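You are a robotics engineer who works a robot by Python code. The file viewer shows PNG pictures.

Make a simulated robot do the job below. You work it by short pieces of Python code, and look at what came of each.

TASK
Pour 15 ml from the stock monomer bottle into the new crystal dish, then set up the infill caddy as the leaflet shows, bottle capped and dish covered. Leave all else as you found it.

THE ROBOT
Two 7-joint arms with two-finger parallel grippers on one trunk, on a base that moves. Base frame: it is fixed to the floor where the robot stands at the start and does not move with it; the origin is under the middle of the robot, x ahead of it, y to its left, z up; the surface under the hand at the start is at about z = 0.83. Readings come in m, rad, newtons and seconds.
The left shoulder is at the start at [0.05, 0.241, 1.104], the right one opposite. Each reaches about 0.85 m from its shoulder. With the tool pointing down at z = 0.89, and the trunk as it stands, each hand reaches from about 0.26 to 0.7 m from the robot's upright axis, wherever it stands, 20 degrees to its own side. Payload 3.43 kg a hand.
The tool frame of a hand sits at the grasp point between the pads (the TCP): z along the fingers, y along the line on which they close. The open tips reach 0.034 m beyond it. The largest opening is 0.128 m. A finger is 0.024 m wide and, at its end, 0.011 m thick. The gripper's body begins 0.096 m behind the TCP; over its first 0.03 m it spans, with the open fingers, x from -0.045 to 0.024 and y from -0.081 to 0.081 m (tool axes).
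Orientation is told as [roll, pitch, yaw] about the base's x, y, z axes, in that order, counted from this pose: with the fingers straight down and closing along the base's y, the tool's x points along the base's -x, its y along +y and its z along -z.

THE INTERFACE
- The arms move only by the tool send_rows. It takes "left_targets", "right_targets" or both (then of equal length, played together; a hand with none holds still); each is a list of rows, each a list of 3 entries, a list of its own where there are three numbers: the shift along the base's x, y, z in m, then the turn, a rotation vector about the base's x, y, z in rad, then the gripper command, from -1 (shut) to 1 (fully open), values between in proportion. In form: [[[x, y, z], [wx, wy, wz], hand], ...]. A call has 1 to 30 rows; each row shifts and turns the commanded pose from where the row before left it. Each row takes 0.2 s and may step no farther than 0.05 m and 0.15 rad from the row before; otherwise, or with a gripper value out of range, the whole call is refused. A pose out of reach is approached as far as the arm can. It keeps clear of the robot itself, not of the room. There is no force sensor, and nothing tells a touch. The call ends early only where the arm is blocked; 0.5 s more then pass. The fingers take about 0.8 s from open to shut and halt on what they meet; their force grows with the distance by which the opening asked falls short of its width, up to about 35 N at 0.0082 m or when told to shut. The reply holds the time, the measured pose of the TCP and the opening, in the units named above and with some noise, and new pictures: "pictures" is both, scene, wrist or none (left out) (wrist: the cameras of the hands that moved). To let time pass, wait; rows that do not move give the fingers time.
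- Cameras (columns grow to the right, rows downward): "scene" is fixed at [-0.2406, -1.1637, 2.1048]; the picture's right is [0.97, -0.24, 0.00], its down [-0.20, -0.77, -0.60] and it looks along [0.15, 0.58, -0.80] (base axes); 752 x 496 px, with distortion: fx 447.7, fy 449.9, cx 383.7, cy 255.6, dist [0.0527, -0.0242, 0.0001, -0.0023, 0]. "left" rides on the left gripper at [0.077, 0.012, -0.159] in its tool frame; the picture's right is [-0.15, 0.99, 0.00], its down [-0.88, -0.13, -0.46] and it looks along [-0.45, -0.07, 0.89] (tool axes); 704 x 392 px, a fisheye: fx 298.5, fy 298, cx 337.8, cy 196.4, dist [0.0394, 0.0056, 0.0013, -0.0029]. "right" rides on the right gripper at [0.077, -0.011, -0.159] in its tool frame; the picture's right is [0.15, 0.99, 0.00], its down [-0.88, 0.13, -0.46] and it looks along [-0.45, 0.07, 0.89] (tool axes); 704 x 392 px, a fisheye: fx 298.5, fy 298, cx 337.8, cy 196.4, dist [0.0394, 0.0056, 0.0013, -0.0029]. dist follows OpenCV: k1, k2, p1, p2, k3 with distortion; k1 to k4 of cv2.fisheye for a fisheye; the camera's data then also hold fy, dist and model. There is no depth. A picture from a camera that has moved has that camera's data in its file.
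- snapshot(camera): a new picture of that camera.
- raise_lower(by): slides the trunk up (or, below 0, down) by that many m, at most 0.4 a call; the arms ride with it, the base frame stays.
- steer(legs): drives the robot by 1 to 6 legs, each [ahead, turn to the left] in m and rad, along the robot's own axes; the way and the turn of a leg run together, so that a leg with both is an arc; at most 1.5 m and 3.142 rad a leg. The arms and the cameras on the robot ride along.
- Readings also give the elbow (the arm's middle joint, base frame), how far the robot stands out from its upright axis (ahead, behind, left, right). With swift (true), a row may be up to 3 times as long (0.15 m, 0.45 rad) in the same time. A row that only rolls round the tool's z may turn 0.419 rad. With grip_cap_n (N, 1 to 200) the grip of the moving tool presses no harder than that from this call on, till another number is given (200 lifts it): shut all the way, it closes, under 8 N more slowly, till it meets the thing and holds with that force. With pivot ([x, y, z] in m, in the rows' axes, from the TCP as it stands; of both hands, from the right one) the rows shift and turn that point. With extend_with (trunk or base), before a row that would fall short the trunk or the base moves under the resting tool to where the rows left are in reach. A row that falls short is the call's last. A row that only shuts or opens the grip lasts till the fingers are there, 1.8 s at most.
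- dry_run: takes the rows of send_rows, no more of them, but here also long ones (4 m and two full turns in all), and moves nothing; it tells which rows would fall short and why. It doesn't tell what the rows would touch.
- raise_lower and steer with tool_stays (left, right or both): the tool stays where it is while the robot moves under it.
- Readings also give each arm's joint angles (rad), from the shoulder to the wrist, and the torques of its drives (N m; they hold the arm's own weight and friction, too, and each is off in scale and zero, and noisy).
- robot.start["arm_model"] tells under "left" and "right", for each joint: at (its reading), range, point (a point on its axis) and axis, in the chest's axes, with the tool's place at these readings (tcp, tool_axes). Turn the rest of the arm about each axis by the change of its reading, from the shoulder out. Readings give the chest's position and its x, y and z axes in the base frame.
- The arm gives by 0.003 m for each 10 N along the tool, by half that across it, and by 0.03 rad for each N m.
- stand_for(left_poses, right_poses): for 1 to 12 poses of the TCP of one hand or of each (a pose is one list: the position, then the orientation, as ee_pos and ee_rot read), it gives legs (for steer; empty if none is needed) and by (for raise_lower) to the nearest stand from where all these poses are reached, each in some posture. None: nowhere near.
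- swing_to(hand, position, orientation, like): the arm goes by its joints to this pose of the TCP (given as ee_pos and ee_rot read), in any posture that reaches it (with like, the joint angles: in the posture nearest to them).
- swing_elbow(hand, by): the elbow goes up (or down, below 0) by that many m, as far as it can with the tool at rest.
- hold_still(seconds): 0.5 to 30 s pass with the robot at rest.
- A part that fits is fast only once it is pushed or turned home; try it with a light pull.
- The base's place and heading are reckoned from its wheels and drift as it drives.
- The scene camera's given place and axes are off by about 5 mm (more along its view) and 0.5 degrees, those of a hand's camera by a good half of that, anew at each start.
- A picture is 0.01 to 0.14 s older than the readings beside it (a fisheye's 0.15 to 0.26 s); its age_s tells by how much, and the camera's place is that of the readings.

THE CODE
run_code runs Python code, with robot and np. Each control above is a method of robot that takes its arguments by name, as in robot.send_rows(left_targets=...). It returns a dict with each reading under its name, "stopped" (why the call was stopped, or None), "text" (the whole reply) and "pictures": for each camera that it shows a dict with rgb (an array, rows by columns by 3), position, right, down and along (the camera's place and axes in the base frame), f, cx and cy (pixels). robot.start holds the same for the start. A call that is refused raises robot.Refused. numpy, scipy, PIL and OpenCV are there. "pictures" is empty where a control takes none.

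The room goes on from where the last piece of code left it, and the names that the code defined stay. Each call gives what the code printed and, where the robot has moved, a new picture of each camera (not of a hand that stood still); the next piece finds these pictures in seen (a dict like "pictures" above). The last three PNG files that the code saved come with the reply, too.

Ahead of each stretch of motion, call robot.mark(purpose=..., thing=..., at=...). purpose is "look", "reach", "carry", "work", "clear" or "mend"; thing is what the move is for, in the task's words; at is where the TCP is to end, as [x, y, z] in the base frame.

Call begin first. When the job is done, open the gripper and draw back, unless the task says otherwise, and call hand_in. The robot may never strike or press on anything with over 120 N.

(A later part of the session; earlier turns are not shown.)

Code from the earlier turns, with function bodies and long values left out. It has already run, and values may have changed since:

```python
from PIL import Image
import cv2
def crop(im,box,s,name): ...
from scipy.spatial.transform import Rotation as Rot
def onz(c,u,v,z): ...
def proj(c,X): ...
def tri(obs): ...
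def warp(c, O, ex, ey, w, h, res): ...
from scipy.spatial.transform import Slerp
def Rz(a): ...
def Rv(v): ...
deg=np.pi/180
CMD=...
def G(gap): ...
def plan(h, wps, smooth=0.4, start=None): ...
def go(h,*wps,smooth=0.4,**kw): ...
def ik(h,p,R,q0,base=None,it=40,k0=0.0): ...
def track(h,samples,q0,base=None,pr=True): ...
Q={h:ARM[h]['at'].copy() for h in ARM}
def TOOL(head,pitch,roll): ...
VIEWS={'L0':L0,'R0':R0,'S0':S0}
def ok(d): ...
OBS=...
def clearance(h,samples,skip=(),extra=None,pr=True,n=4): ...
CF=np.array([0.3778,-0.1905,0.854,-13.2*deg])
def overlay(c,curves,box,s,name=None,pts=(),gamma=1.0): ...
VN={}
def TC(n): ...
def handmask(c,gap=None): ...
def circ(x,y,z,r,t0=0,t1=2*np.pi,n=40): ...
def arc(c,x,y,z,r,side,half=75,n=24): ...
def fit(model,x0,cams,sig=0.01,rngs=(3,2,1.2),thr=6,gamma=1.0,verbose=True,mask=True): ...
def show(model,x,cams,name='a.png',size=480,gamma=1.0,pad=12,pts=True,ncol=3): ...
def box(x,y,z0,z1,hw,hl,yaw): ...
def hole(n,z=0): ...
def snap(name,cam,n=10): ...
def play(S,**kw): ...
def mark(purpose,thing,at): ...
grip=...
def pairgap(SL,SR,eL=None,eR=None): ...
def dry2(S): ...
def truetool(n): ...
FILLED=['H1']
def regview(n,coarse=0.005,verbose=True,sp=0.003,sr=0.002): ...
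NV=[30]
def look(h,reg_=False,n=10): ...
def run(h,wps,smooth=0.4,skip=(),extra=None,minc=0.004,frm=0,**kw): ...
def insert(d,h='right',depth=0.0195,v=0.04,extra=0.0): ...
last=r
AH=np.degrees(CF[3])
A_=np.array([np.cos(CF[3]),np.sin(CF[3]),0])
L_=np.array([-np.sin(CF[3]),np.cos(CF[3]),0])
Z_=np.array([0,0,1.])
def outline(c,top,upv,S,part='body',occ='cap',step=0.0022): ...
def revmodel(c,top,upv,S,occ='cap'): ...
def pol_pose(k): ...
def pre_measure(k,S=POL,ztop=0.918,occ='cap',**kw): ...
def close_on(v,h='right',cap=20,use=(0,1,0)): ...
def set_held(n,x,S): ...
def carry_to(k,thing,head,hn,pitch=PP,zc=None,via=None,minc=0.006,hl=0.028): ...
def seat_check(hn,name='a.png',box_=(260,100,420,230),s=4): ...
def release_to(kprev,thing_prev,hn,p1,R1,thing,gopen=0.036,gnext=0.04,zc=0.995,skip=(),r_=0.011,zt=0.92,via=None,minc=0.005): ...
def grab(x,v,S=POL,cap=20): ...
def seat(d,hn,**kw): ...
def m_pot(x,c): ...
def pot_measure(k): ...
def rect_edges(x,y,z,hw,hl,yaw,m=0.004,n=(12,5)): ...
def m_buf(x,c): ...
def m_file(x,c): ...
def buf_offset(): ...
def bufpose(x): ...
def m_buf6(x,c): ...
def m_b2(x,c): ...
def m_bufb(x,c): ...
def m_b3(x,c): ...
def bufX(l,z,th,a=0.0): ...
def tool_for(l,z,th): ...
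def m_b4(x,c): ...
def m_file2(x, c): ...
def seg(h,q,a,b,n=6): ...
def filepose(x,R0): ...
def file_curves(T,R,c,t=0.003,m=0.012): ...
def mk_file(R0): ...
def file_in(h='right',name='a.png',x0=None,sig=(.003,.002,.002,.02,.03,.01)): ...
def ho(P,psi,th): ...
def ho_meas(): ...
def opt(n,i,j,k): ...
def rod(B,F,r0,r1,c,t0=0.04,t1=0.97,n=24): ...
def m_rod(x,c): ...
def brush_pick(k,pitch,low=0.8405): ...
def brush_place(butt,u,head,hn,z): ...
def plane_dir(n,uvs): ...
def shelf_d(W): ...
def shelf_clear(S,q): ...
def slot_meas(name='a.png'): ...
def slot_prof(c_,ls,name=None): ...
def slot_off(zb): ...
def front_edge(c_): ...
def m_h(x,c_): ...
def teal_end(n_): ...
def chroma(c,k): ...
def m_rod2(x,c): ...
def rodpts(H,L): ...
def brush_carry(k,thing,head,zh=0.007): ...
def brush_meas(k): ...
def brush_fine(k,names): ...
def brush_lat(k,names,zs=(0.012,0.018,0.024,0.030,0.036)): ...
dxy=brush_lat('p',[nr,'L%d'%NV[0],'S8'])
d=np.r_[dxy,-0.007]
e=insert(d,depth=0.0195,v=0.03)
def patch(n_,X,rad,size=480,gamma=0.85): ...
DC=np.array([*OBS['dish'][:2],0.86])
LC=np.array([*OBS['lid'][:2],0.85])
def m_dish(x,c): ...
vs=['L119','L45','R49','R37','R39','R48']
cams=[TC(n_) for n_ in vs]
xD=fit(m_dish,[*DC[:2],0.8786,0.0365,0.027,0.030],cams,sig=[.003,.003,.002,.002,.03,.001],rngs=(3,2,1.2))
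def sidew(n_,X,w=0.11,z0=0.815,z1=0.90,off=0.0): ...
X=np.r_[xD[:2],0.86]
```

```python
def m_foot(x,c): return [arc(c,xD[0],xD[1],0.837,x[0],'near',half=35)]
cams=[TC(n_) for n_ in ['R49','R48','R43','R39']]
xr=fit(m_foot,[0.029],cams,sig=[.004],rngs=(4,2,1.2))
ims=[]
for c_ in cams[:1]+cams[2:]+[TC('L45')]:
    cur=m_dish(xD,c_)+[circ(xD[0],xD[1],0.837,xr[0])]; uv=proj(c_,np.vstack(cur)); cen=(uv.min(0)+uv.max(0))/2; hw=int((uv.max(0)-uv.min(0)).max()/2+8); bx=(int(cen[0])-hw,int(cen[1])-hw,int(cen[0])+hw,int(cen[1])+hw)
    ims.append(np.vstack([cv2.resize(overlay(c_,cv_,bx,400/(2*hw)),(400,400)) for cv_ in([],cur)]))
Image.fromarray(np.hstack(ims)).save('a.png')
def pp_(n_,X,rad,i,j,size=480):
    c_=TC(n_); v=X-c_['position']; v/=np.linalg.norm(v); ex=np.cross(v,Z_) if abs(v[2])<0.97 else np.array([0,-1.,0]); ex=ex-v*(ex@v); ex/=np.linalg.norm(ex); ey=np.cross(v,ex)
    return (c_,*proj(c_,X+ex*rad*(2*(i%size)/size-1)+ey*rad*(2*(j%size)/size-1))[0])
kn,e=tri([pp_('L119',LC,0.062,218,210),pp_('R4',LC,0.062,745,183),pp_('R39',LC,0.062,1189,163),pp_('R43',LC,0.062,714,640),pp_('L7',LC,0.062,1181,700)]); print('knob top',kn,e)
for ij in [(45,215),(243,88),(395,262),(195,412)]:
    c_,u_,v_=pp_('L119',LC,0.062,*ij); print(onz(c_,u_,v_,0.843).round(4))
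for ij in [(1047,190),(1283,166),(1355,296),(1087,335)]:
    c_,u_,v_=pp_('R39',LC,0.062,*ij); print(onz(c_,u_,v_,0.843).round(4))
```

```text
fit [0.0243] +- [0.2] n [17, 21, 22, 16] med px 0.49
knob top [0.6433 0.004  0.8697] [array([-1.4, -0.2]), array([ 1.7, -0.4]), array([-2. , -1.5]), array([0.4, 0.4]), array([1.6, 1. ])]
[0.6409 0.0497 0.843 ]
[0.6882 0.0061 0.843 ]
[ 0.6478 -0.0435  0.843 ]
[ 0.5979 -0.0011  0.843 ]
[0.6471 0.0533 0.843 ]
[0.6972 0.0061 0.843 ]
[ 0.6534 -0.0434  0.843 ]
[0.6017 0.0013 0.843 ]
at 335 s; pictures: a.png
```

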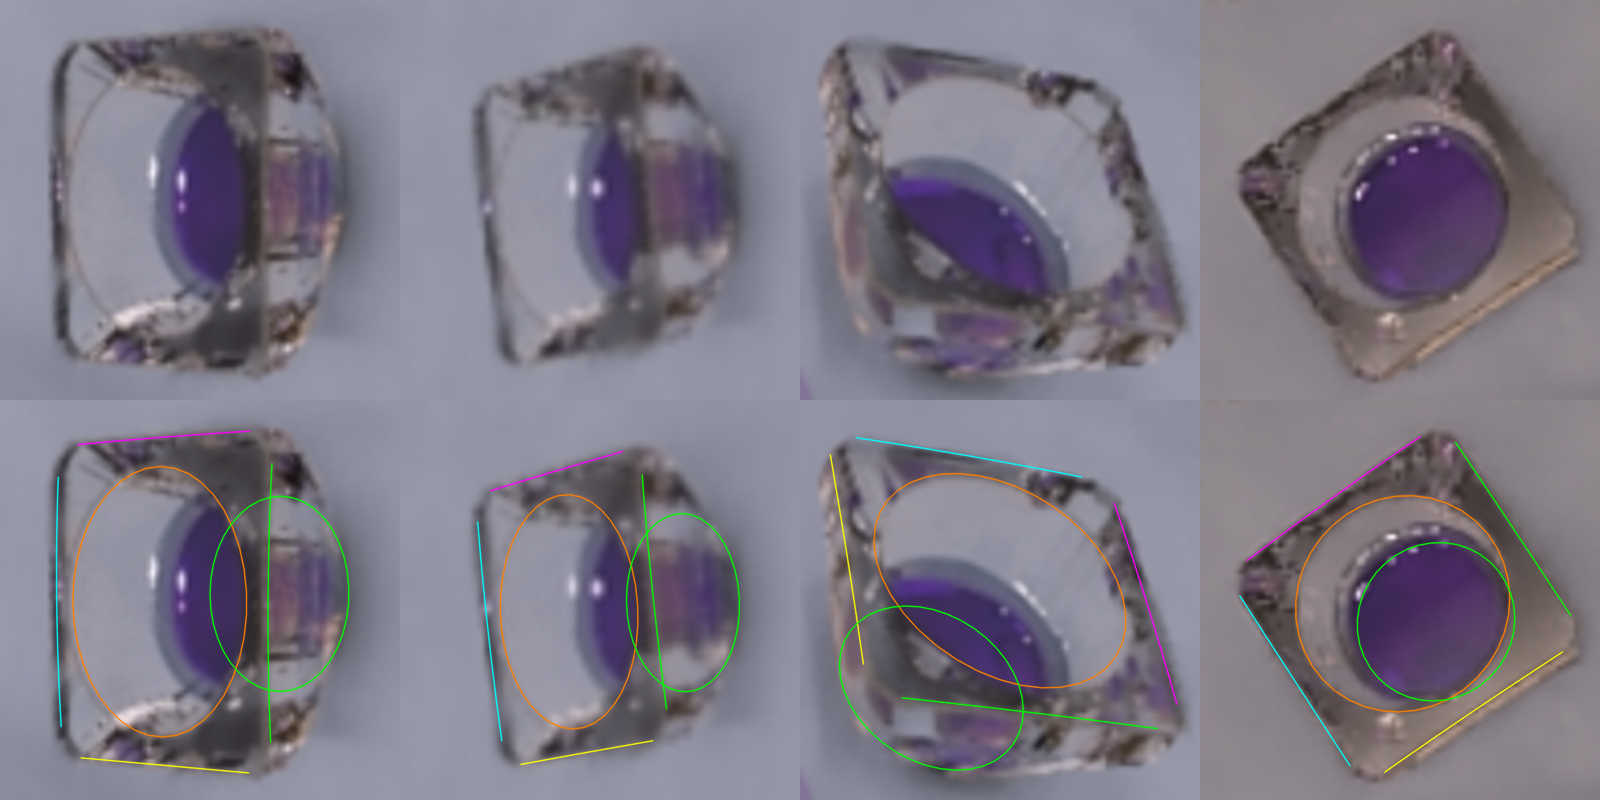

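```python
p0,R0,g0=CMD['right']; Rk=TOOL(15,20,180); pk=A_*0.45+L_*(-0.56)+Z_*1.05; sl=Slerp([0,1],Rot.from_matrix([R0,Rk]))
WR=[dict(p=p0-0.06*R0[:,2],v=0.12),dict(p=A_*0.40+L_*(-0.36)+Z_*1.045,R=sl(0.4).as_matrix(),v=0.2),dict(p=pk,R=Rk,g=G(0.06),v=0.2)]
SR=plan('right',WR,0.5,start=[p0,R0,G(0.024)]); track('right',SR,Q['right'])
print([float(round(clearance('right',SR[k_:k_+1],pr=False,skip=[o_ for o_ in OBS if o_ not in('green','pink')]),3)) for k_ in range(len(SR))]); clearance('right',SR[3:])
RD=TOOL(np.degrees(xD[4]),0,180); pD=np.array([xD[0]+0.001,xD[1],0.866+0.034])
SL=plan('left',[dict(T=0.8),dict(p=pD+[0,0,0.035],R=RD,g=G(0.094),v=0.1),dict(p=pD,v=0.07)],0.5); clearance('left',SL,skip=('dish',)); track('left',SL,Q['left']); pairgap(SL,SR)
Rq=TOOL(AH,0,180); pq=hole('sq')+[0,0,0.045]; track('left',plan('left',[dict(p=pD+[0,0,0.05]),dict(p=pq+[0,0,0.05],R=Rq),dict(p=pq)],start=[pD,RD,0]),ik('left',pD,RD,Q['left'])[0]); print(len(SL),len(SR))
```

```text
right err 0.0000 margin 0.30 minelbz 1.14 q [ 2.34  1.41 -1.75  2.13 -1.25  1.65  0.3 ] elbow [-0.01 -0.81  1.14]
[-0.0, 0.0, 0.011, 0.018, 0.02, 0.016, 0.015, 0.019, 0.026, 0.028, 0.028, 0.024, 0.023, 0.035, 0.052, 0.061, 0.068, 0.078, 0.089, 0.096, 0.1]
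right clear: pink 0.015@3, green 0.023@9, buf3 0.061@0, file3 0.063@0
left clear: desk 0.033@12, lid 0.086@12, blue 0.160@11, bottle 0.162@12
left err 0.0000 margin 0.28 minelbz 1.13 q [ 1.79  1.13 -1.73  1.83  1.67 -1.59 -2.2 ] elbow [0.3  0.21 1.13]
hand-hand 0.195@2 arm 0.166@3
left err 0.0000 margin 0.29 minelbz 1.12 q [ 1.8   0.5  -1.7   1.88  1.76 -1.49 -1.81] elbow [0.4  0.04 1.16]
13 21
at 335 s; pictures: none, as the robot has not moved
```

```python
mark('clear','pink brush',pk); grip('right',G(0.024))
dd=dry2({'left':SL,'right':SR}); assert ok(dd)
mark('reach','crystal dish',pD); play({'left':SL,'right':SR})
nl=look('left',False); c=TC(nl); p,R=truetool(nl)
x=fit(m_dish,xD,[c],sig=[.004,.004,1e-5,.0005,.03,.0005],rngs=(5,3,2,1.2)); _=show(m_dish,x,[c],'a.png',size=600)
v=R.T@(x[:3]-p); dyaw=x[4]-np.arctan2(R[1,0],R[0,0]); print('top centre in tool',(v*1000).round(1),'yaw diff deg',np.degrees(dyaw))
nr=look('right',True)
```

```text
right t 336.2 pos [ 0.3658 -0.4453  0.9209] err [ 0.4998 -0.7285 -1.2193] roterr [0.0027 0.0064 0.0011] gap 0.0239 q [ 2.17 -0.01 -2.08  2.1  -1.57  1.64 -0.39] elb [ 0.27 -0.53  1.27]
21 every row is in reach
left t 341.0 pos [ 0.5037 -0.0157  0.9007] err [-1.177  -2.0919  0.7   ] roterr [-0.009  -0.0013  0.002 ] gap 0.0945 q [ 1.69  1.14 -1.6   1.84  1.64 -1.62 -2.19] elb [0.3  0.21 1.12]
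right t 341.0 pos [ 0.3063 -0.6488  1.0508] err [0.685  1.3534 0.8   ] roterr [ 0.0013  0.0025 -0.0015] gap 0.0597 q [ 2.44  1.41 -1.87  2.13 -1.24  1.64  0.29] elb [-0.01 -0.81  1.15]
fit [ 0.5063 -0.0156  0.8798  0.0359  0.0272  0.0302] +- [0.1 0.1 0.  0.1 4.7 0.1] n [77] med px 0.31
top centre in tool [ 2.7 -0.6 19.9] yaw diff deg -0.776050900454196
R121 reg 15 [-1.4  0.2  0.1  0.3  0.1  1.3] med px 0.06
at 341 s; pictures: scene, right, left, a.png
```

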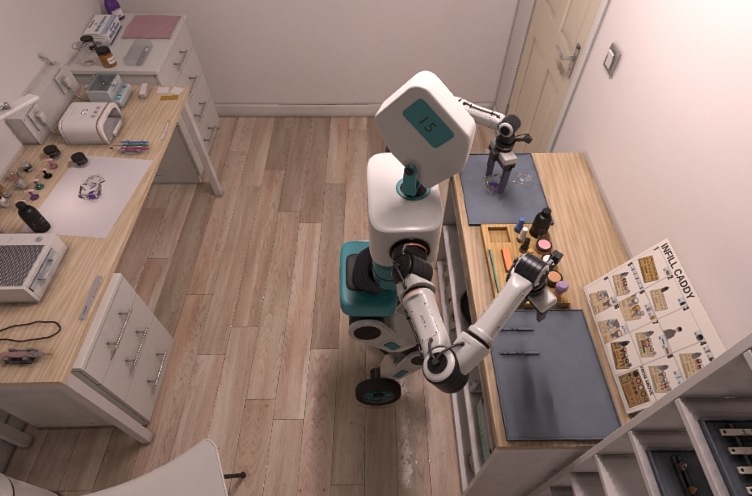

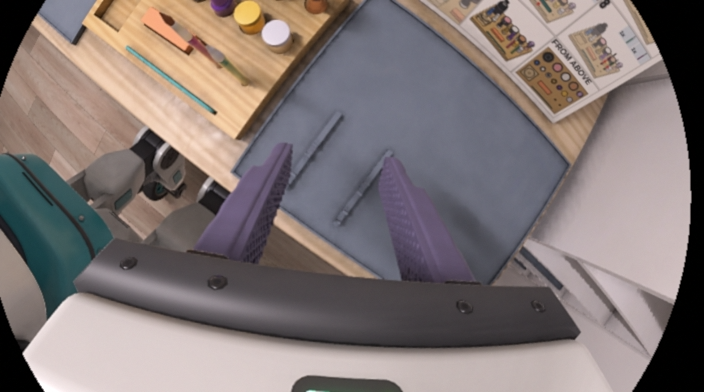

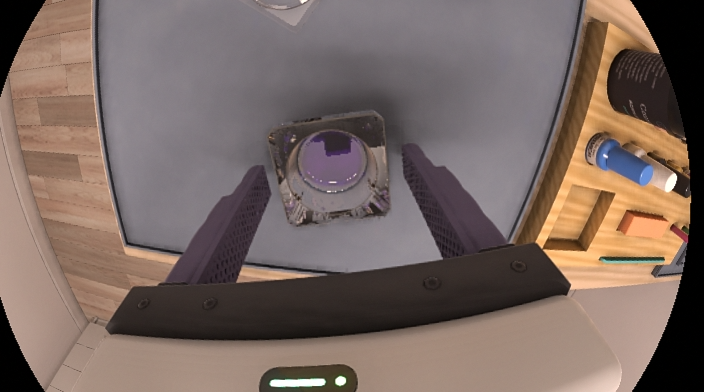

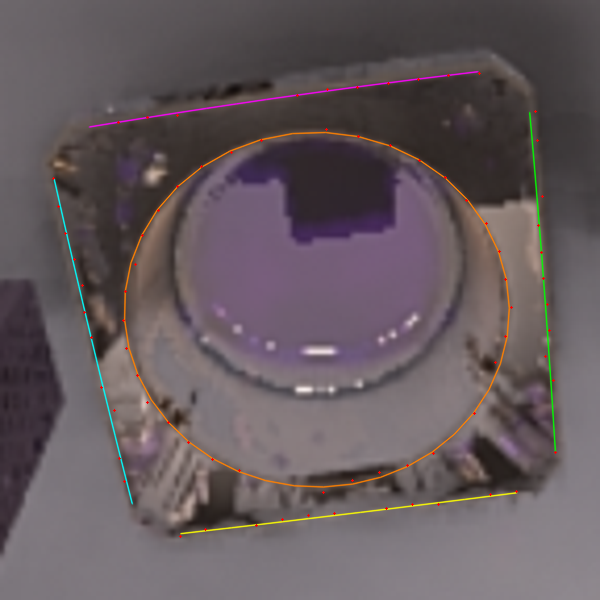

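```python
p0,R0,g0=CMD['left']; sh=R@[v[0],v[1],0]; sh[2]=0; Rn=Rz(dyaw*0.6)@Rv([0.006,0,0])@R0
play({'left':[[p0+sh,Rn,g0],[p0+sh,Rn,-1]]},grip_cap_n=18)
nl=look('left',False); c=TC(nl); p,R=truetool(nl); nD0=nl
x=fit(m_dish,x,[c],sig=[.003,.003,1e-5,.0003,.02,.0003],rngs=(4,3,2,1.2)); _=show(m_dish,x,[c],'a.png',size=600)
HD_=dict(top=R.T@(x[:3]-p),up=R.T@Z_,yaw=x[4]-np.arctan2(R[1,0],R[0,0]),zg=CMD['left'][0][2]); print(HD_,last['left_finger_gap'])
```

```text
left t 342.5 pos [ 0.5073 -0.0136  0.8997] err [-0.2251 -0.738  -0.3   ] roterr [-0.0011  0.0032 -0.0009] gap 0.0732 q [ 1.69  1.13 -1.6   1.82  1.64 -1.64 -2.21] elb [0.31 0.21 1.12]
fit [ 0.5052 -0.014   0.8798  0.0357  0.0233  0.0303] +- [0.1 0.1 0.  0.1 4.4 0.1] n [60] med px 0.31
{'top': array([0.0001, 0.0001, 0.0187]), 'up': array([-0.0062, -0.0046, -1.    ]), 'yaw': np.float64(-0.008109987003752987), 'zg': np.float64(0.9)} 0.0732
at 343 s; pictures: scene, left, a.png
```

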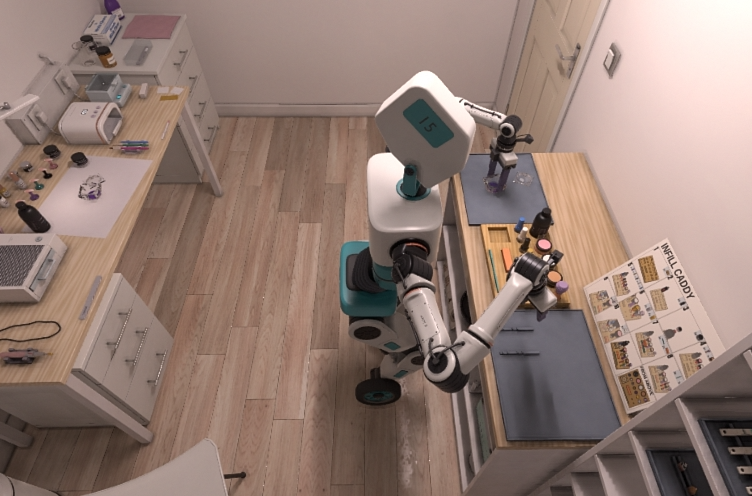

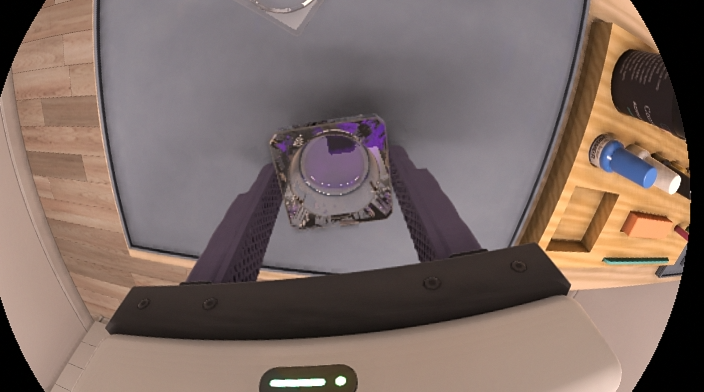

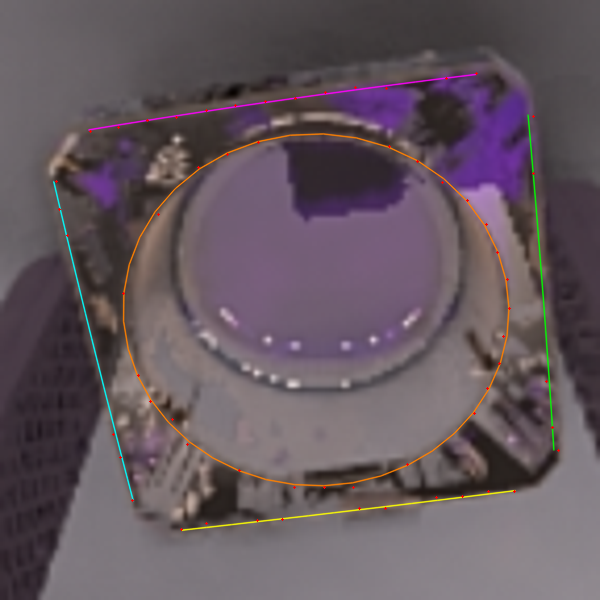

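```python
del OBS['dish']; p0,R0,g0=CMD['left']
Rq=Rz(AH*deg-xD[4]*0-0.028)@R0; ph=np.r_[(hole('sq')-Rq@HD_['top'])[:2],p0[2]+0.032]
mark('carry','crystal dish',ph-[0,0,0.029])
go('left',dict(p=p0+[0,0,0.012],v=0.03),smooth=0.4)
nl=look('left',False); c=TC(nl); p,R=truetool(nl); top=p+R@HD_['top']
x=fit(m_dish,np.r_[top,0.0357,np.arctan2(R[1,0],R[0,0])+HD_['yaw'],0.0303],[c],sig=[.002,.002,.002,.0001,.02,.0001],rngs=(3,2,1.2)); print((R.T@(x[:3]-p)*1000).round(1),last['left_finger_gap'])
a_=VIEWS[nD0]['rgb'];b_=VIEWS[nl]['rgb']; Image.fromarray(np.hstack([cv2.resize(im[100:245,255:410].astype(np.uint8),None,fx=3.2,fy=3.2,interpolation=cv2.INTER_CUBIC) for im in (a_,b_,np.clip(128+2*(b_.astype(float)-a_),0,255))])).save('a.png')
```

```text
left t 343.7 pos [ 0.5064 -0.0141  0.9113] err [-1.1251 -1.238  -0.7   ] roterr [-0.0011  0.0052 -0.0009] gap 0.0732 q [ 1.71  1.13 -1.59  1.82  1.66 -1.66 -2.21] elb [0.31 0.21 1.12]
fit [ 0.5085 -0.0148  0.8957  0.0357  0.028   0.0303] +- [0.2 0.1 0.5 0.1 3.8 0.1] n [64] med px 0.33
[ 2.3  0.9 15.4] 0.0732
at 344 s; pictures: scene, left, a.png
```

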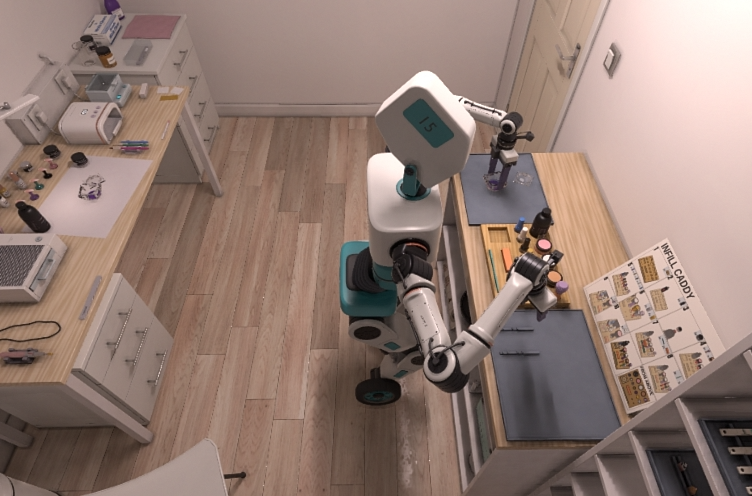

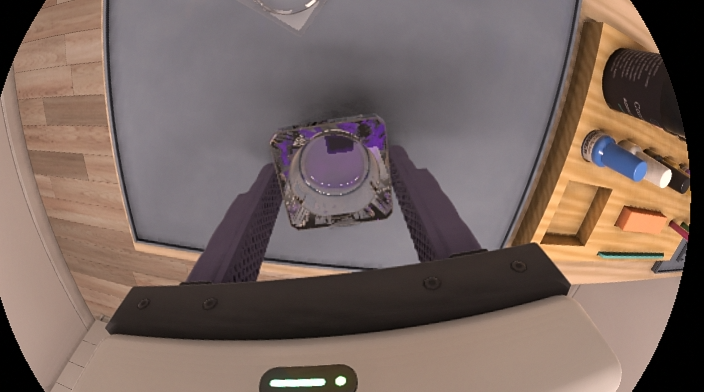

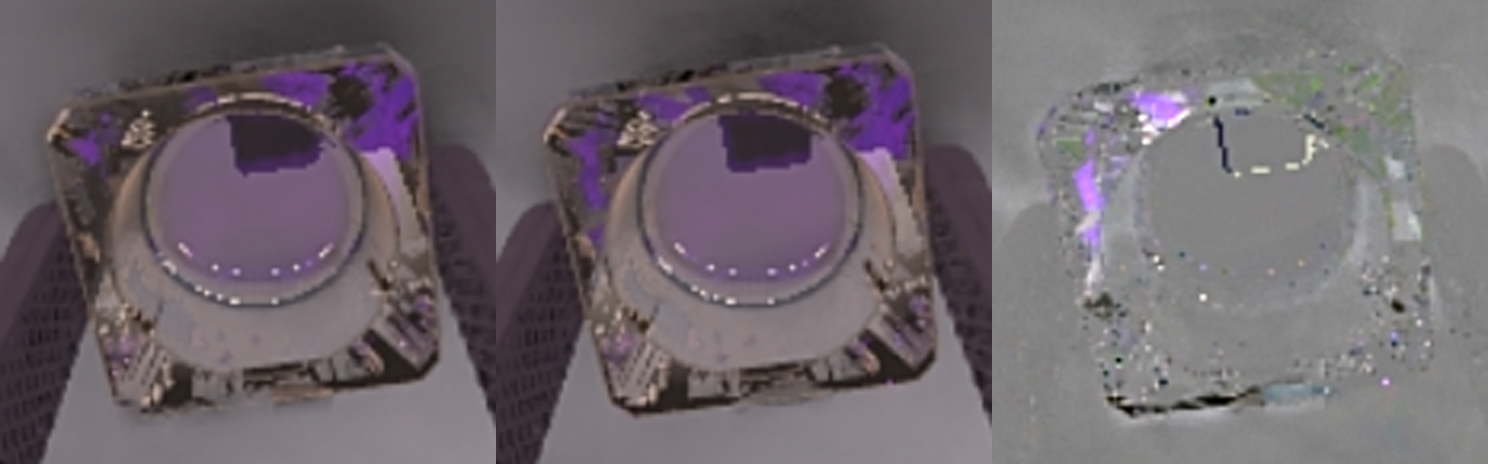

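```python
dp=np.array([HD_['top']+[a,b_,z] for a in(-.037,0,.037) for b_ in(-.037,0,.037) for z in(0,0.012)]+[HD_['top']+[0.025*np.cos(t),0.025*np.sin(t),0.044] for t in np.linspace(0,6.28,10)])
p1=CMD['left'][0]
W=[dict(p=np.r_[p1[:2]-0.02*L_[:2],ph[2]+0.003],v=0.06),dict(p=ph+L_*0.03+[0,0,0.003],R=Rq,v=0.11),dict(p=ph,v=0.06)]
run('left',W,0.8,extra=dp,frm=2,minc=0.008)
def dish_meas():
    nl=look('left',True); nr=look('right',True); snap('S9','scene',10); p,R=truetool(nl); top=p+R@HD_['top']; yw=np.arctan2(R[1,0],R[0,0])+HD_['yaw']; H=hole('sq'); foot=top-0.0435*(R@HD_['up']); d=H-foot
    print('pocket-foot mm a %.1f l %.1f z %.1f'%(d@A_*1e3,d@L_*1e3,d[2]*1e3),'yaw diff %.2f'%(AH-np.degrees(yw)),'lean',(R@HD_['up']).round(4)); ims=[]
    for n_,hw in((nl,85),(nr,45),('S9',28)):
        c_=TC(n_); uv=proj(c_,H+Z_*0.02)[0]; bx=(int(uv[0])-hw,int(uv[1])-hw,int(uv[0])+hw,int(uv[1])+hw)
        ims.append(np.vstack([cv2.resize(overlay(c_,cv_,bx,480/(2*hw)),(480,480)) for cv_ in ([],[np.vstack(box(*top[:2],top[2],top[2],0.0368,0.0368,yw)[:1]),box(*H[:2],H[2],H[2],0.0363,0.0363,CF[3])[0],circ(*foot,0.0243),circ(*top,0.030)])]))
    Image.fromarray(np.hstack(ims)).save('a.png'); return d,AH*deg-yw
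d,dyaw=dish_meas()
```

```text
left clear: blue 0.020@10, white 0.026@13, desk 0.026@0, buf2 0.035@16
left t 347.8 pos [ 0.4209 -0.2547  0.9327] err [ 0.041  -0.1215  0.7   ] roterr [-0.0024  0.007   0.0004] gap 0.0732 q [ 1.74  0.5  -1.55  1.86  1.75 -1.63 -1.81] elb [0.4  0.05 1.15]
L124 reg 5 [-5.4  1.7 -0.5  0.   0.   0.1] med px 0.08
R125 reg 13 [ 0.4  0.2  0.   0.1  0.  -0.1] med px 0.06
pocket-foot mm a 5.7 l -0.1 z -9.2 yaw diff 0.54 lean [-0.0012  0.0031  1.    ]
at 348 s; pictures: scene, left, a.png
```

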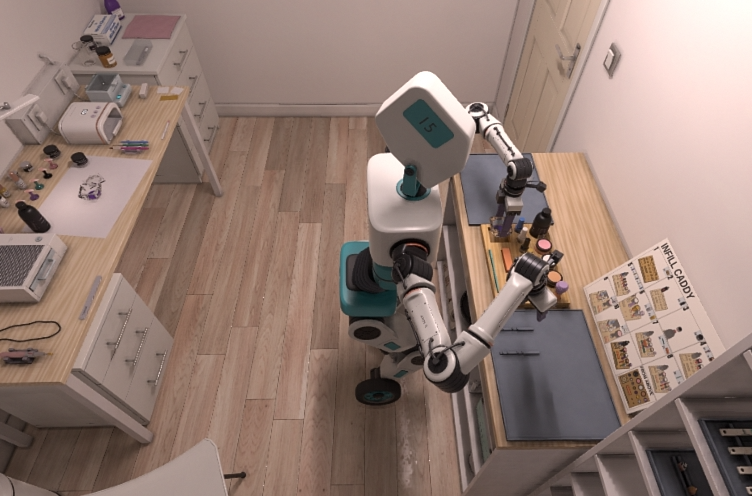

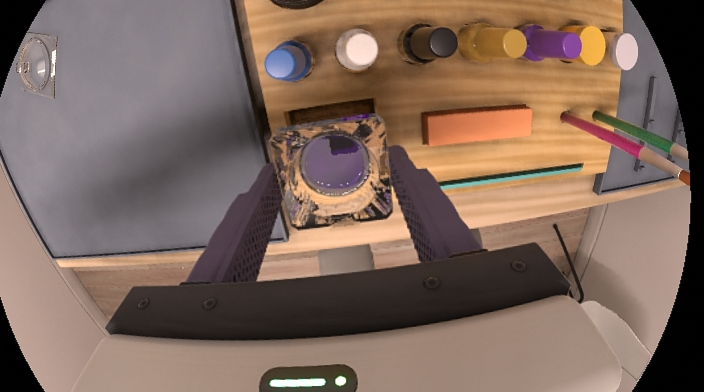

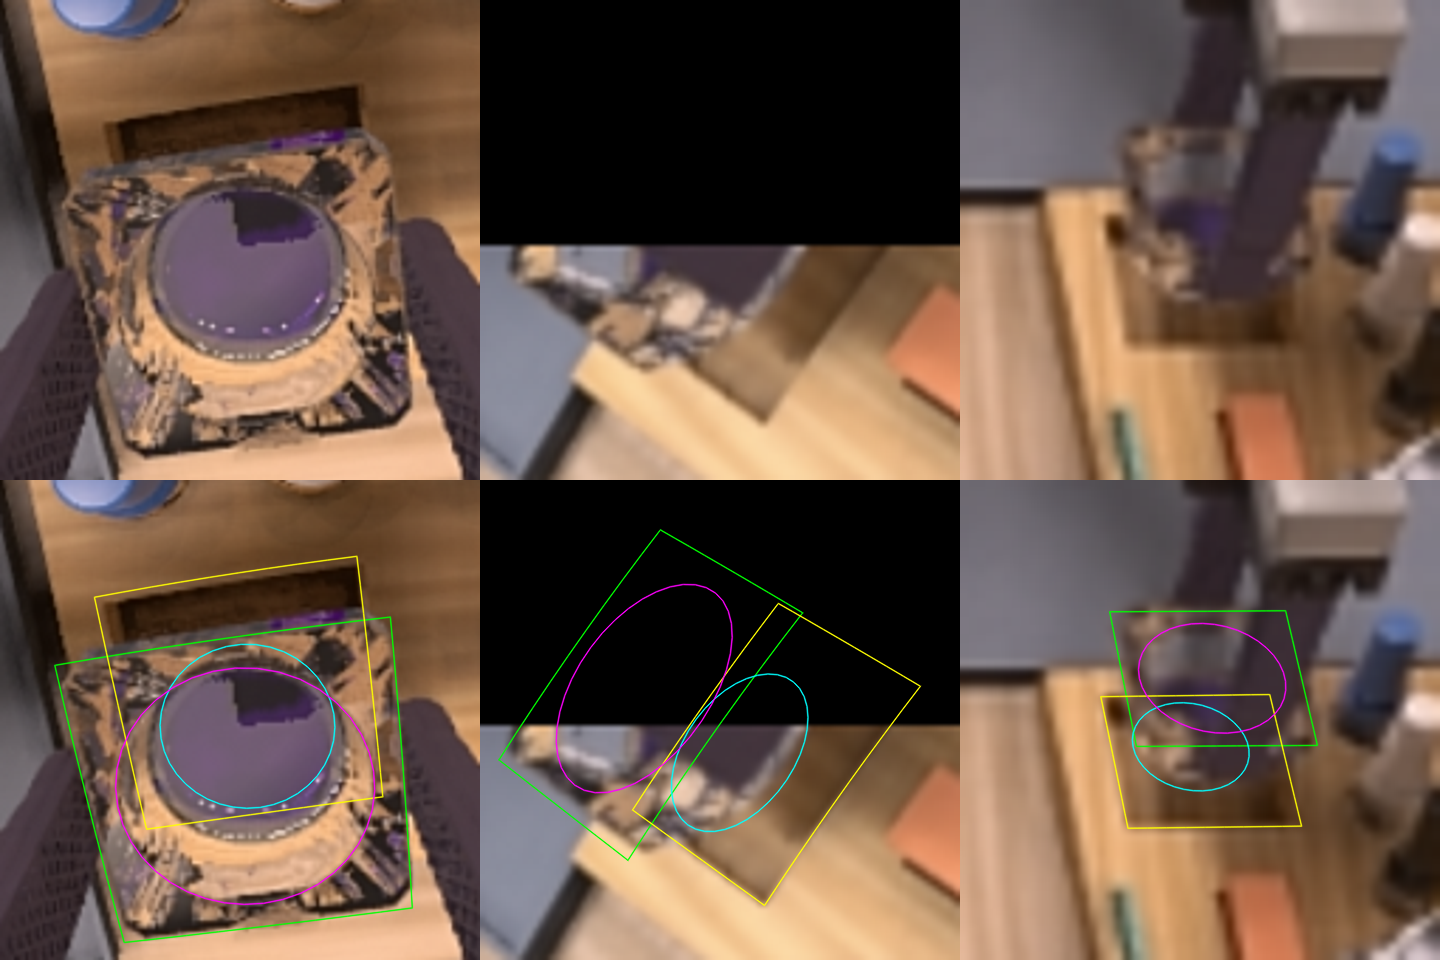

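```python
def regsq(n_,name='b.png'):
    VN.pop(n_,None); c_=TC(n_); H=hole('sq')
    def m(x,c):
        o=A_*x[0]+L_*x[1]; t=np.linspace(-0.031,0.031,20)[:,None]; t2=np.linspace(0.026,0.034,5)[:,None]
        cur=[H+o+A_*0.0363+L_*t,H+o-L_*0.0363+A_*t2]
        cur+=[circ(*(hole(k)+o)[:2],0.9172+x[2],0.0088,n=16) for k in('s1','s2','s4')]
        return cur
    x=fit(m,[0,0,0],[c_],sig=[.004,.004,.001],rngs=(6,4,2,1.2),mask=False); show(m,x,[c_],name,size=800); VN[n_]=np.r_[-(A_*x[0]+L_*x[1]),0,0,0]; return x
nl='L%d'%(NV[0]-1); regsq(nl)
p,R=truetool(nl); top=p+R@HD_['top']; foot=top-0.0435*(R@HD_['up']); d=hole('sq')-foot; print('a %.1f l %.1f z %.1f'%(d@A_*1e3,d@L_*1e3,d[2]*1e3))
def m_dish2(x,c): return [e_ for i,e_ in enumerate(rect_edges(x[0],x[1],x[2],0.0368,0.0368,x[3],m=0.007,n=(14,14))) if i!=3]
x=fit(m_dish2,np.r_[top,AH*deg],[TC(nl)],sig=[.002,.002,.001,.01],rngs=(3,2,1.2)); print((hole('sq')-x[:3])@A_*1e3,(hole('sq')-x[:3])@L_*1e3,AH-np.degrees(x[3])); _=show(m_dish2,x,[TC(nl)],'a.png',size=600)
```

```text
fit [ 0.0033 -0.0022  0.0003] +- [0.1 0.1 0.5] n [63] med px 0.37
a 3.4 l -1.9 z -9.7
fit [ 0.4219 -0.2522  0.9164 -0.2374] +- [0.4 0.2 0.6 4. ] n [23] med px 0.18
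-0.3219628542802249 -2.6264318435235183 -0.007412066139846019
at 348 s; pictures: b.png, a.png
```

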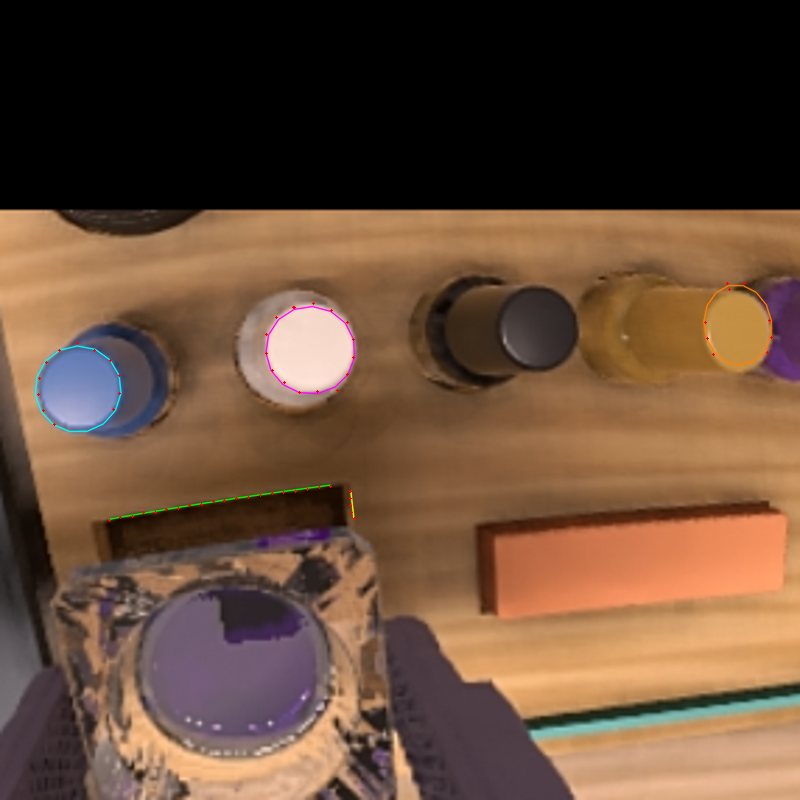

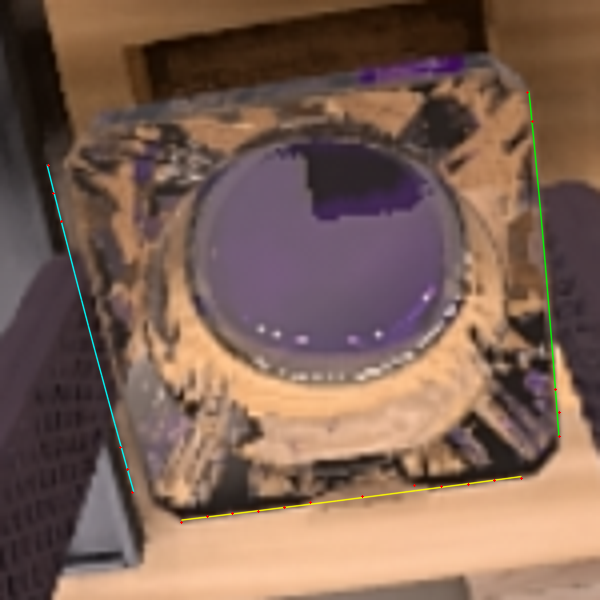

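```python
p0,R0,g0=CMD['left']; t0=np.array(last['left_joint torques']); sh=A_*0.0030-L_*0.0018; Rn=Rz(0.004)@R0
go('left',dict(p=p0+sh-Z_*0.006,R=Rn,v=0.025),dict(p=np.r_[(p0+sh)[:2],0.9075],v=0.035),dict(p=np.r_[(p0+sh)[:2],0.9010],v=0.015),smooth=0.4)
print((np.array(last['left_joint torques'])-t0).round(1))
nl=look('left'); regsq(nl); p,R=truetool(nl); top=p+R@HD_['top']; print('top',top,(hole('sq')-top)@A_*1e3,(hole('sq')-top)@L_*1e3)
a_=VIEWS[nD0]['rgb'];b_=VIEWS[nl]['rgb']; Image.fromarray(np.hstack([cv2.resize(im[100:245,255:410].astype(np.uint8),None,fx=4,fy=4,interpolation=cv2.INTER_CUBIC) for im in (a_,b_)])).save('a.png')
```

```text
left t 349.8 pos [ 0.4222 -0.2581  0.9016] err [-1.1513 -1.0662  0.6   ] roterr [-0.0017  0.0058  0.0034] gap 0.0732 q [ 1.69  0.49 -1.58  1.86  1.69 -1.58 -1.8 ] elb [0.4  0.04 1.13]
[ 0.2  0.7  0.   0.6 -0.   0.   0. ]
fit [ 0.001  -0.0021  0.    ] +- [0.1 0.1 0.2] n [57] med px 0.29
top [ 0.4205 -0.256   0.8813] 0.15356431712508087 1.4729427896145482
at 350 s; pictures: scene, left, b.png, a.png
```

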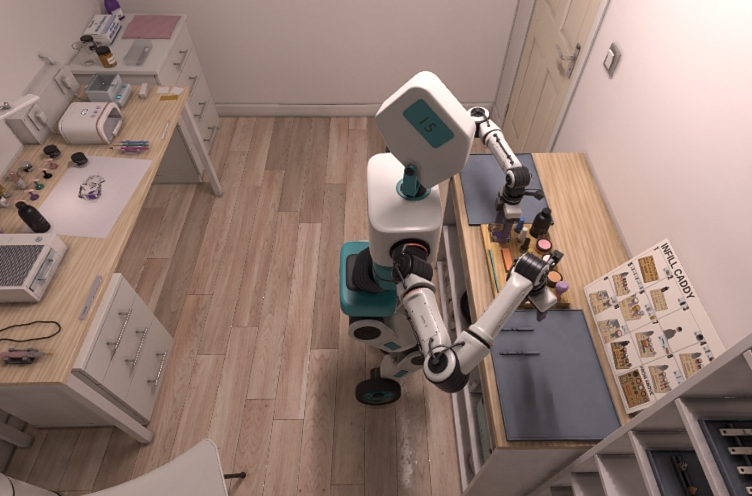

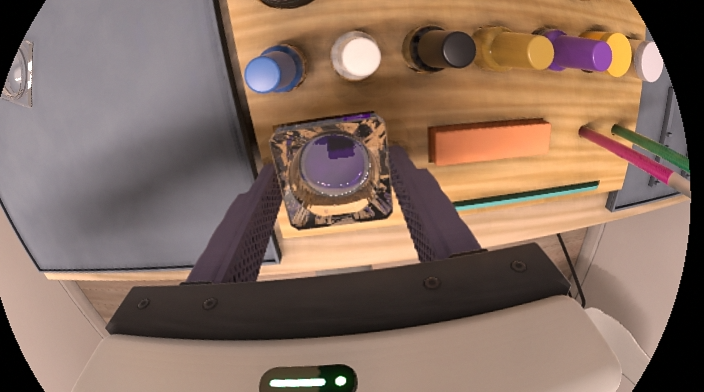

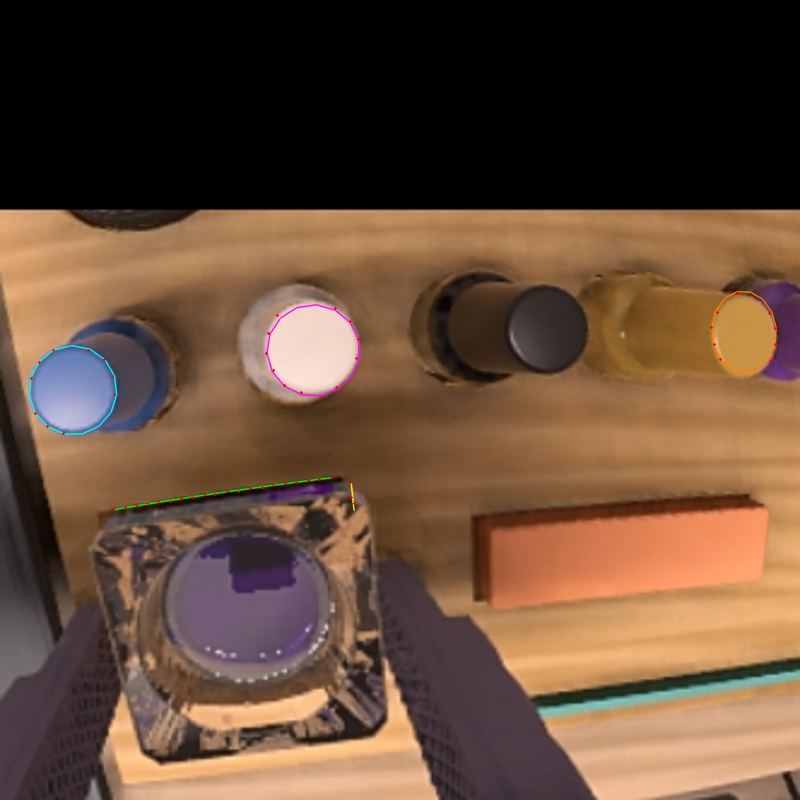

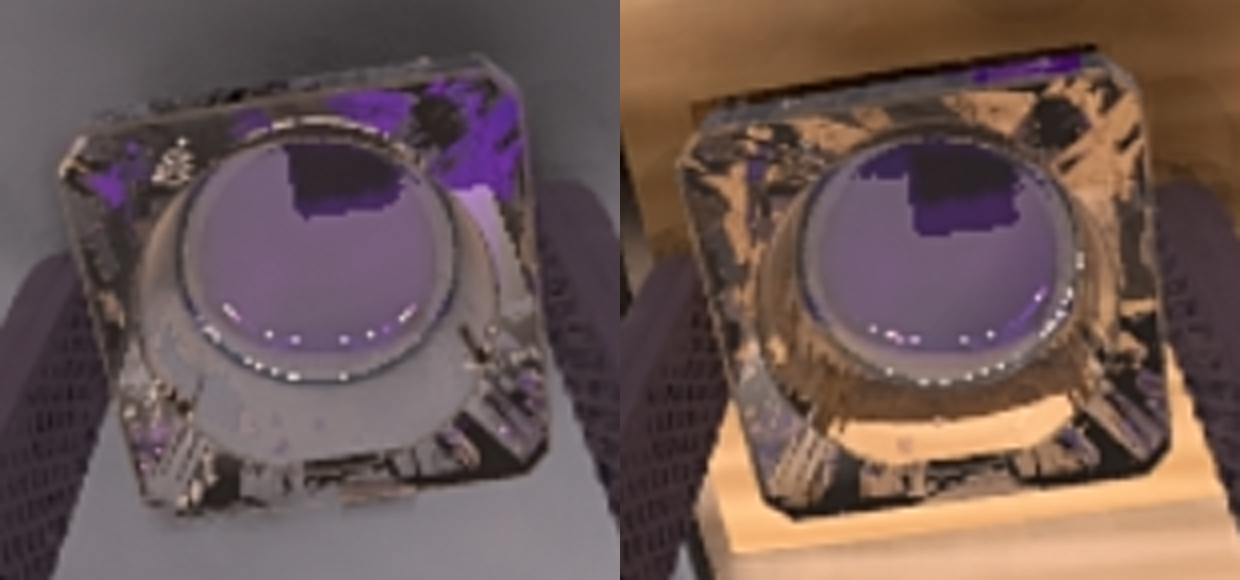

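```python
def m_lid(x,c): return rect_edges(x[0],x[1],x[2],x[3],x[3],x[4],m=0.003,n=(14,14))
vs=['L119','R39','R43','L124','R4','R31']; cams=[TC(n_) for n_ in vs]
xL=fit(m_lid,[0.6435,0.0028,0.847,0.0322,49.3*deg],cams,sig=[.003,.003,.003,.002,.03],rngs=(4,3,2,1.2),thr=3); _=show(m_lid,xL,cams,'a.png',size=480,pad=14)
X=np.r_[xL[:2],0.855]
Image.fromarray(np.hstack([sidew(n_,X,w=0.075,z0=0.81,z1=0.89) for n_ in ['R39','L124','R43']])).save('b.png')
```

```text
fit [0.6439 0.0012 0.845  0.0322 0.8579] +- [0.1 0.1 0.2 0.1 4.3] n [40, 37, 44, 43, 12, 15] med px 0.43
at 350 s; pictures: a.png, b.png
```

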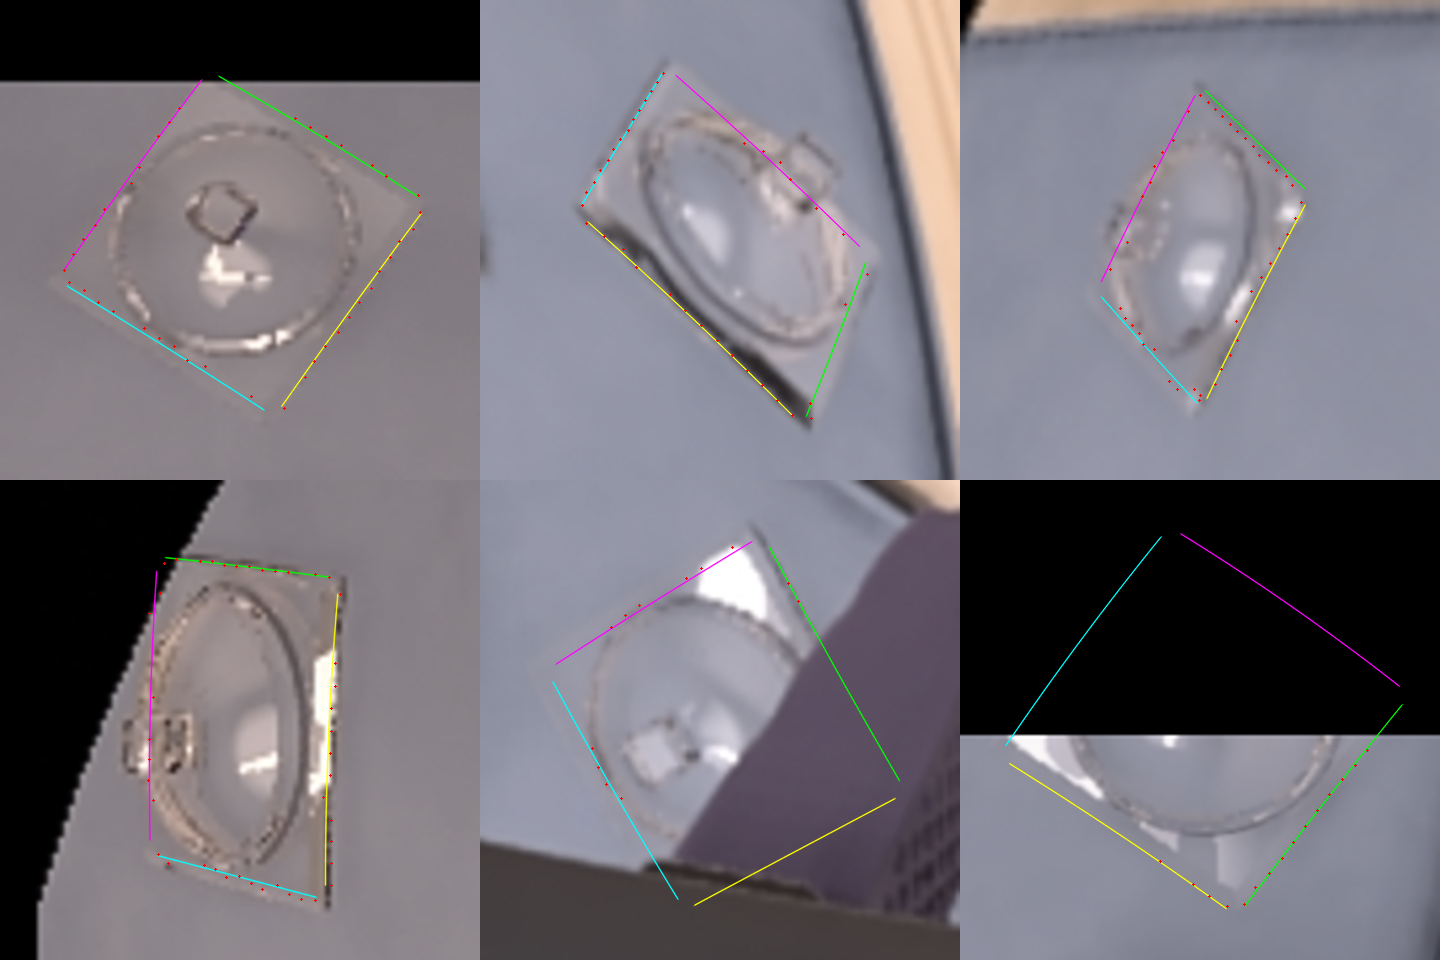

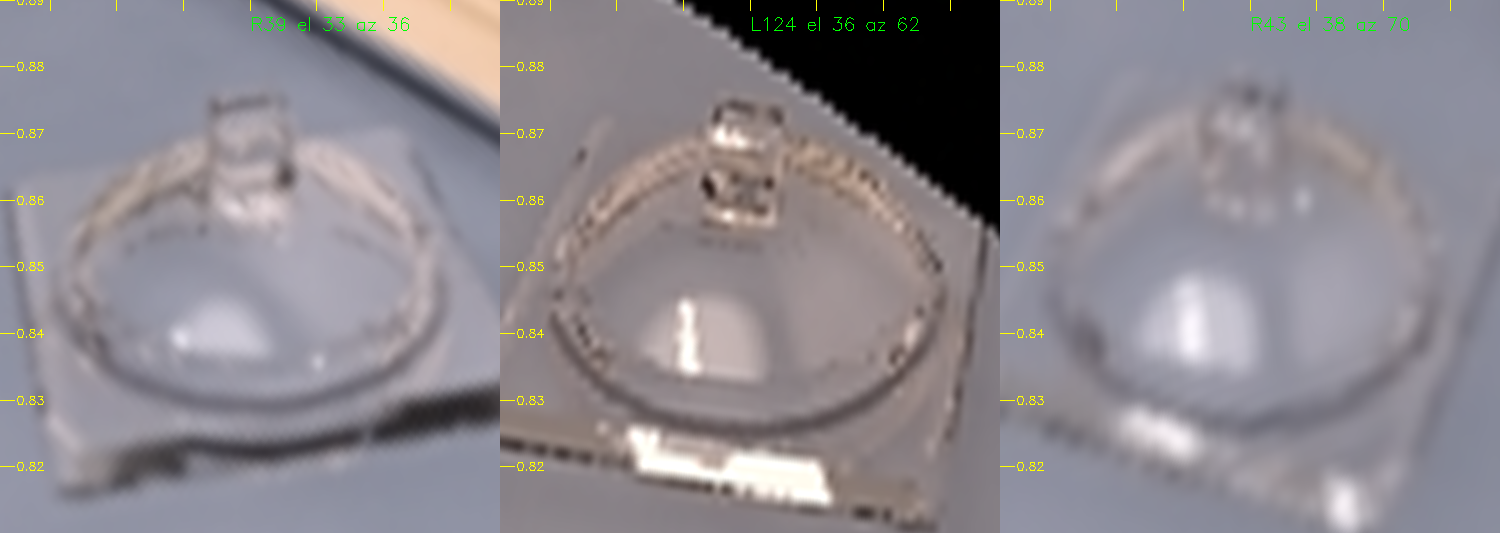

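```python
p0,R0,g0=CMD['left']; t0=np.array(last['left_joint torques']); z0=last['left_ee_pos'][2]
go('left',dict(p=p0+L_*0.0008-Z_*0.0017,v=0.01),smooth=0.2); print('dz',last['left_ee_pos'][2]-z0,(np.array(last['left_joint torques'])-t0).round(1))
p0=CMD['left'][0]; RL=TOOL(np.degrees(xL[4]),0,180); pL=np.array([xL[0]+0.002,xL[1]+0.0008,0.8625+0.034])
W=[dict(p=p0+[0,0,0.045],v=0.12),dict(p=[0.47,-0.14,0.955],g=G(0.06),R=TOOL(8,0,180)),dict(p=pL+[0,0,0.045],R=RL,g=G(0.034)),dict(p=pL+[0,0,0.014],v=0.1)]
OBS['dish']=(*hole('sq')[:2],0.037,0.883); FILLED.append('sq')
s=plan('left',W,0.5,start=[p0,R0,G(0.088)]); clearance('left',s,skip=('lid',),n=6); track('left',s,Q['left'])
mark('clear','crystal dish',W[0]['p']); grip('left',G(0.088))
mark('reach','lid of the dish',pL); run('left',W,0.5,skip=('lid',),minc=0.003)
nl=look('left'); c=TC(nl); p,R=truetool(nl)
def m_lid2(x,c): return rect_edges(x[0],x[1],0.846,x[2],x[2],x[3],m=0.003,n=(14,14))+[circ(x[0],x[1],0.8472,x[4])]+rect_edges(x[0],x[1],x[5],x[6],x[6],x[3],m=0.001,n=(6,6))
x=fit(m_lid2,[xL[0]+0.002,xL[1],0.0322,xL[4],0.029,0.8712,0.0057],[c],sig=[.003,.003,.001,.03,.001,.001,.0004],rngs=(4,3,2,1.2),thr=3); _=show(m_lid2,x,[c],'a.png',size=700); crop(c,(260,70,420,230),5,'b.png')
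print('knob top in tool',(R.T@(np.r_[x[:2],x[5]]-p)*1000).round(1),'yaw diff',np.degrees(x[3]-np.arctan2(R[1,0],R[0,0])))
```

```text
left t 350.6 pos [ 0.4219 -0.2574  0.9   ] err [-1.6395 -1.1438  0.7   ] roterr [-0.0017  0.0058  0.0034] gap 0.0732 q [ 1.69  0.5  -1.58  1.86  1.68 -1.58 -1.8 ] elb [0.4  0.04 1.13]
dz -0.0015999999999999348 [-0.6 -1.1 -0.8 -0.3 -0.1 -0.2 -0. ]
left clear: dish 0.006@0, buf2 0.015@0, blue 0.029@4, file11 0.035@0, desk 0.037@0, white 0.039@3
left err 0.0000 margin 0.36 minelbz 1.14 q [ 1.77  0.78 -1.77  1.07  1.72 -1.58 -1.8 ] elbow [0.37 0.12 1.14]
left t 351.4 pos [ 0.4226 -0.2579  0.8996] err [-0.9395 -1.6438  0.3   ] roterr [0.0002 0.0053 0.0034] gap 0.0885 q [ 1.68  0.5  -1.58  1.86  1.68 -1.58 -1.8 ] elb [0.4  0.04 1.13]
left clear: dish 0.006@0, buf2 0.015@0, blue 0.029@4, file11 0.035@0
left t 354.8 pos [0.6447 0.002  0.91  ] err [-1.1505  0.0343 -0.5   ] roterr [-0.0051  0.0018  0.0007] gap 0.0361 q [ 1.68  0.79 -1.6   1.08  1.62 -1.64 -1.79] elb [0.38 0.13 1.12]
fit [0.646  0.0033 0.0339 0.8469 0.0284 0.8734 0.0047] +- [0.1 0.1 0.1 6.  0.2 0.5 0.1] n [80] med px 0.23
knob top in tool [ 2.3  0.3 37. ] yaw diff -0.7106592971093635
at 355 s; pictures: scene, left, a.png, b.png
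```

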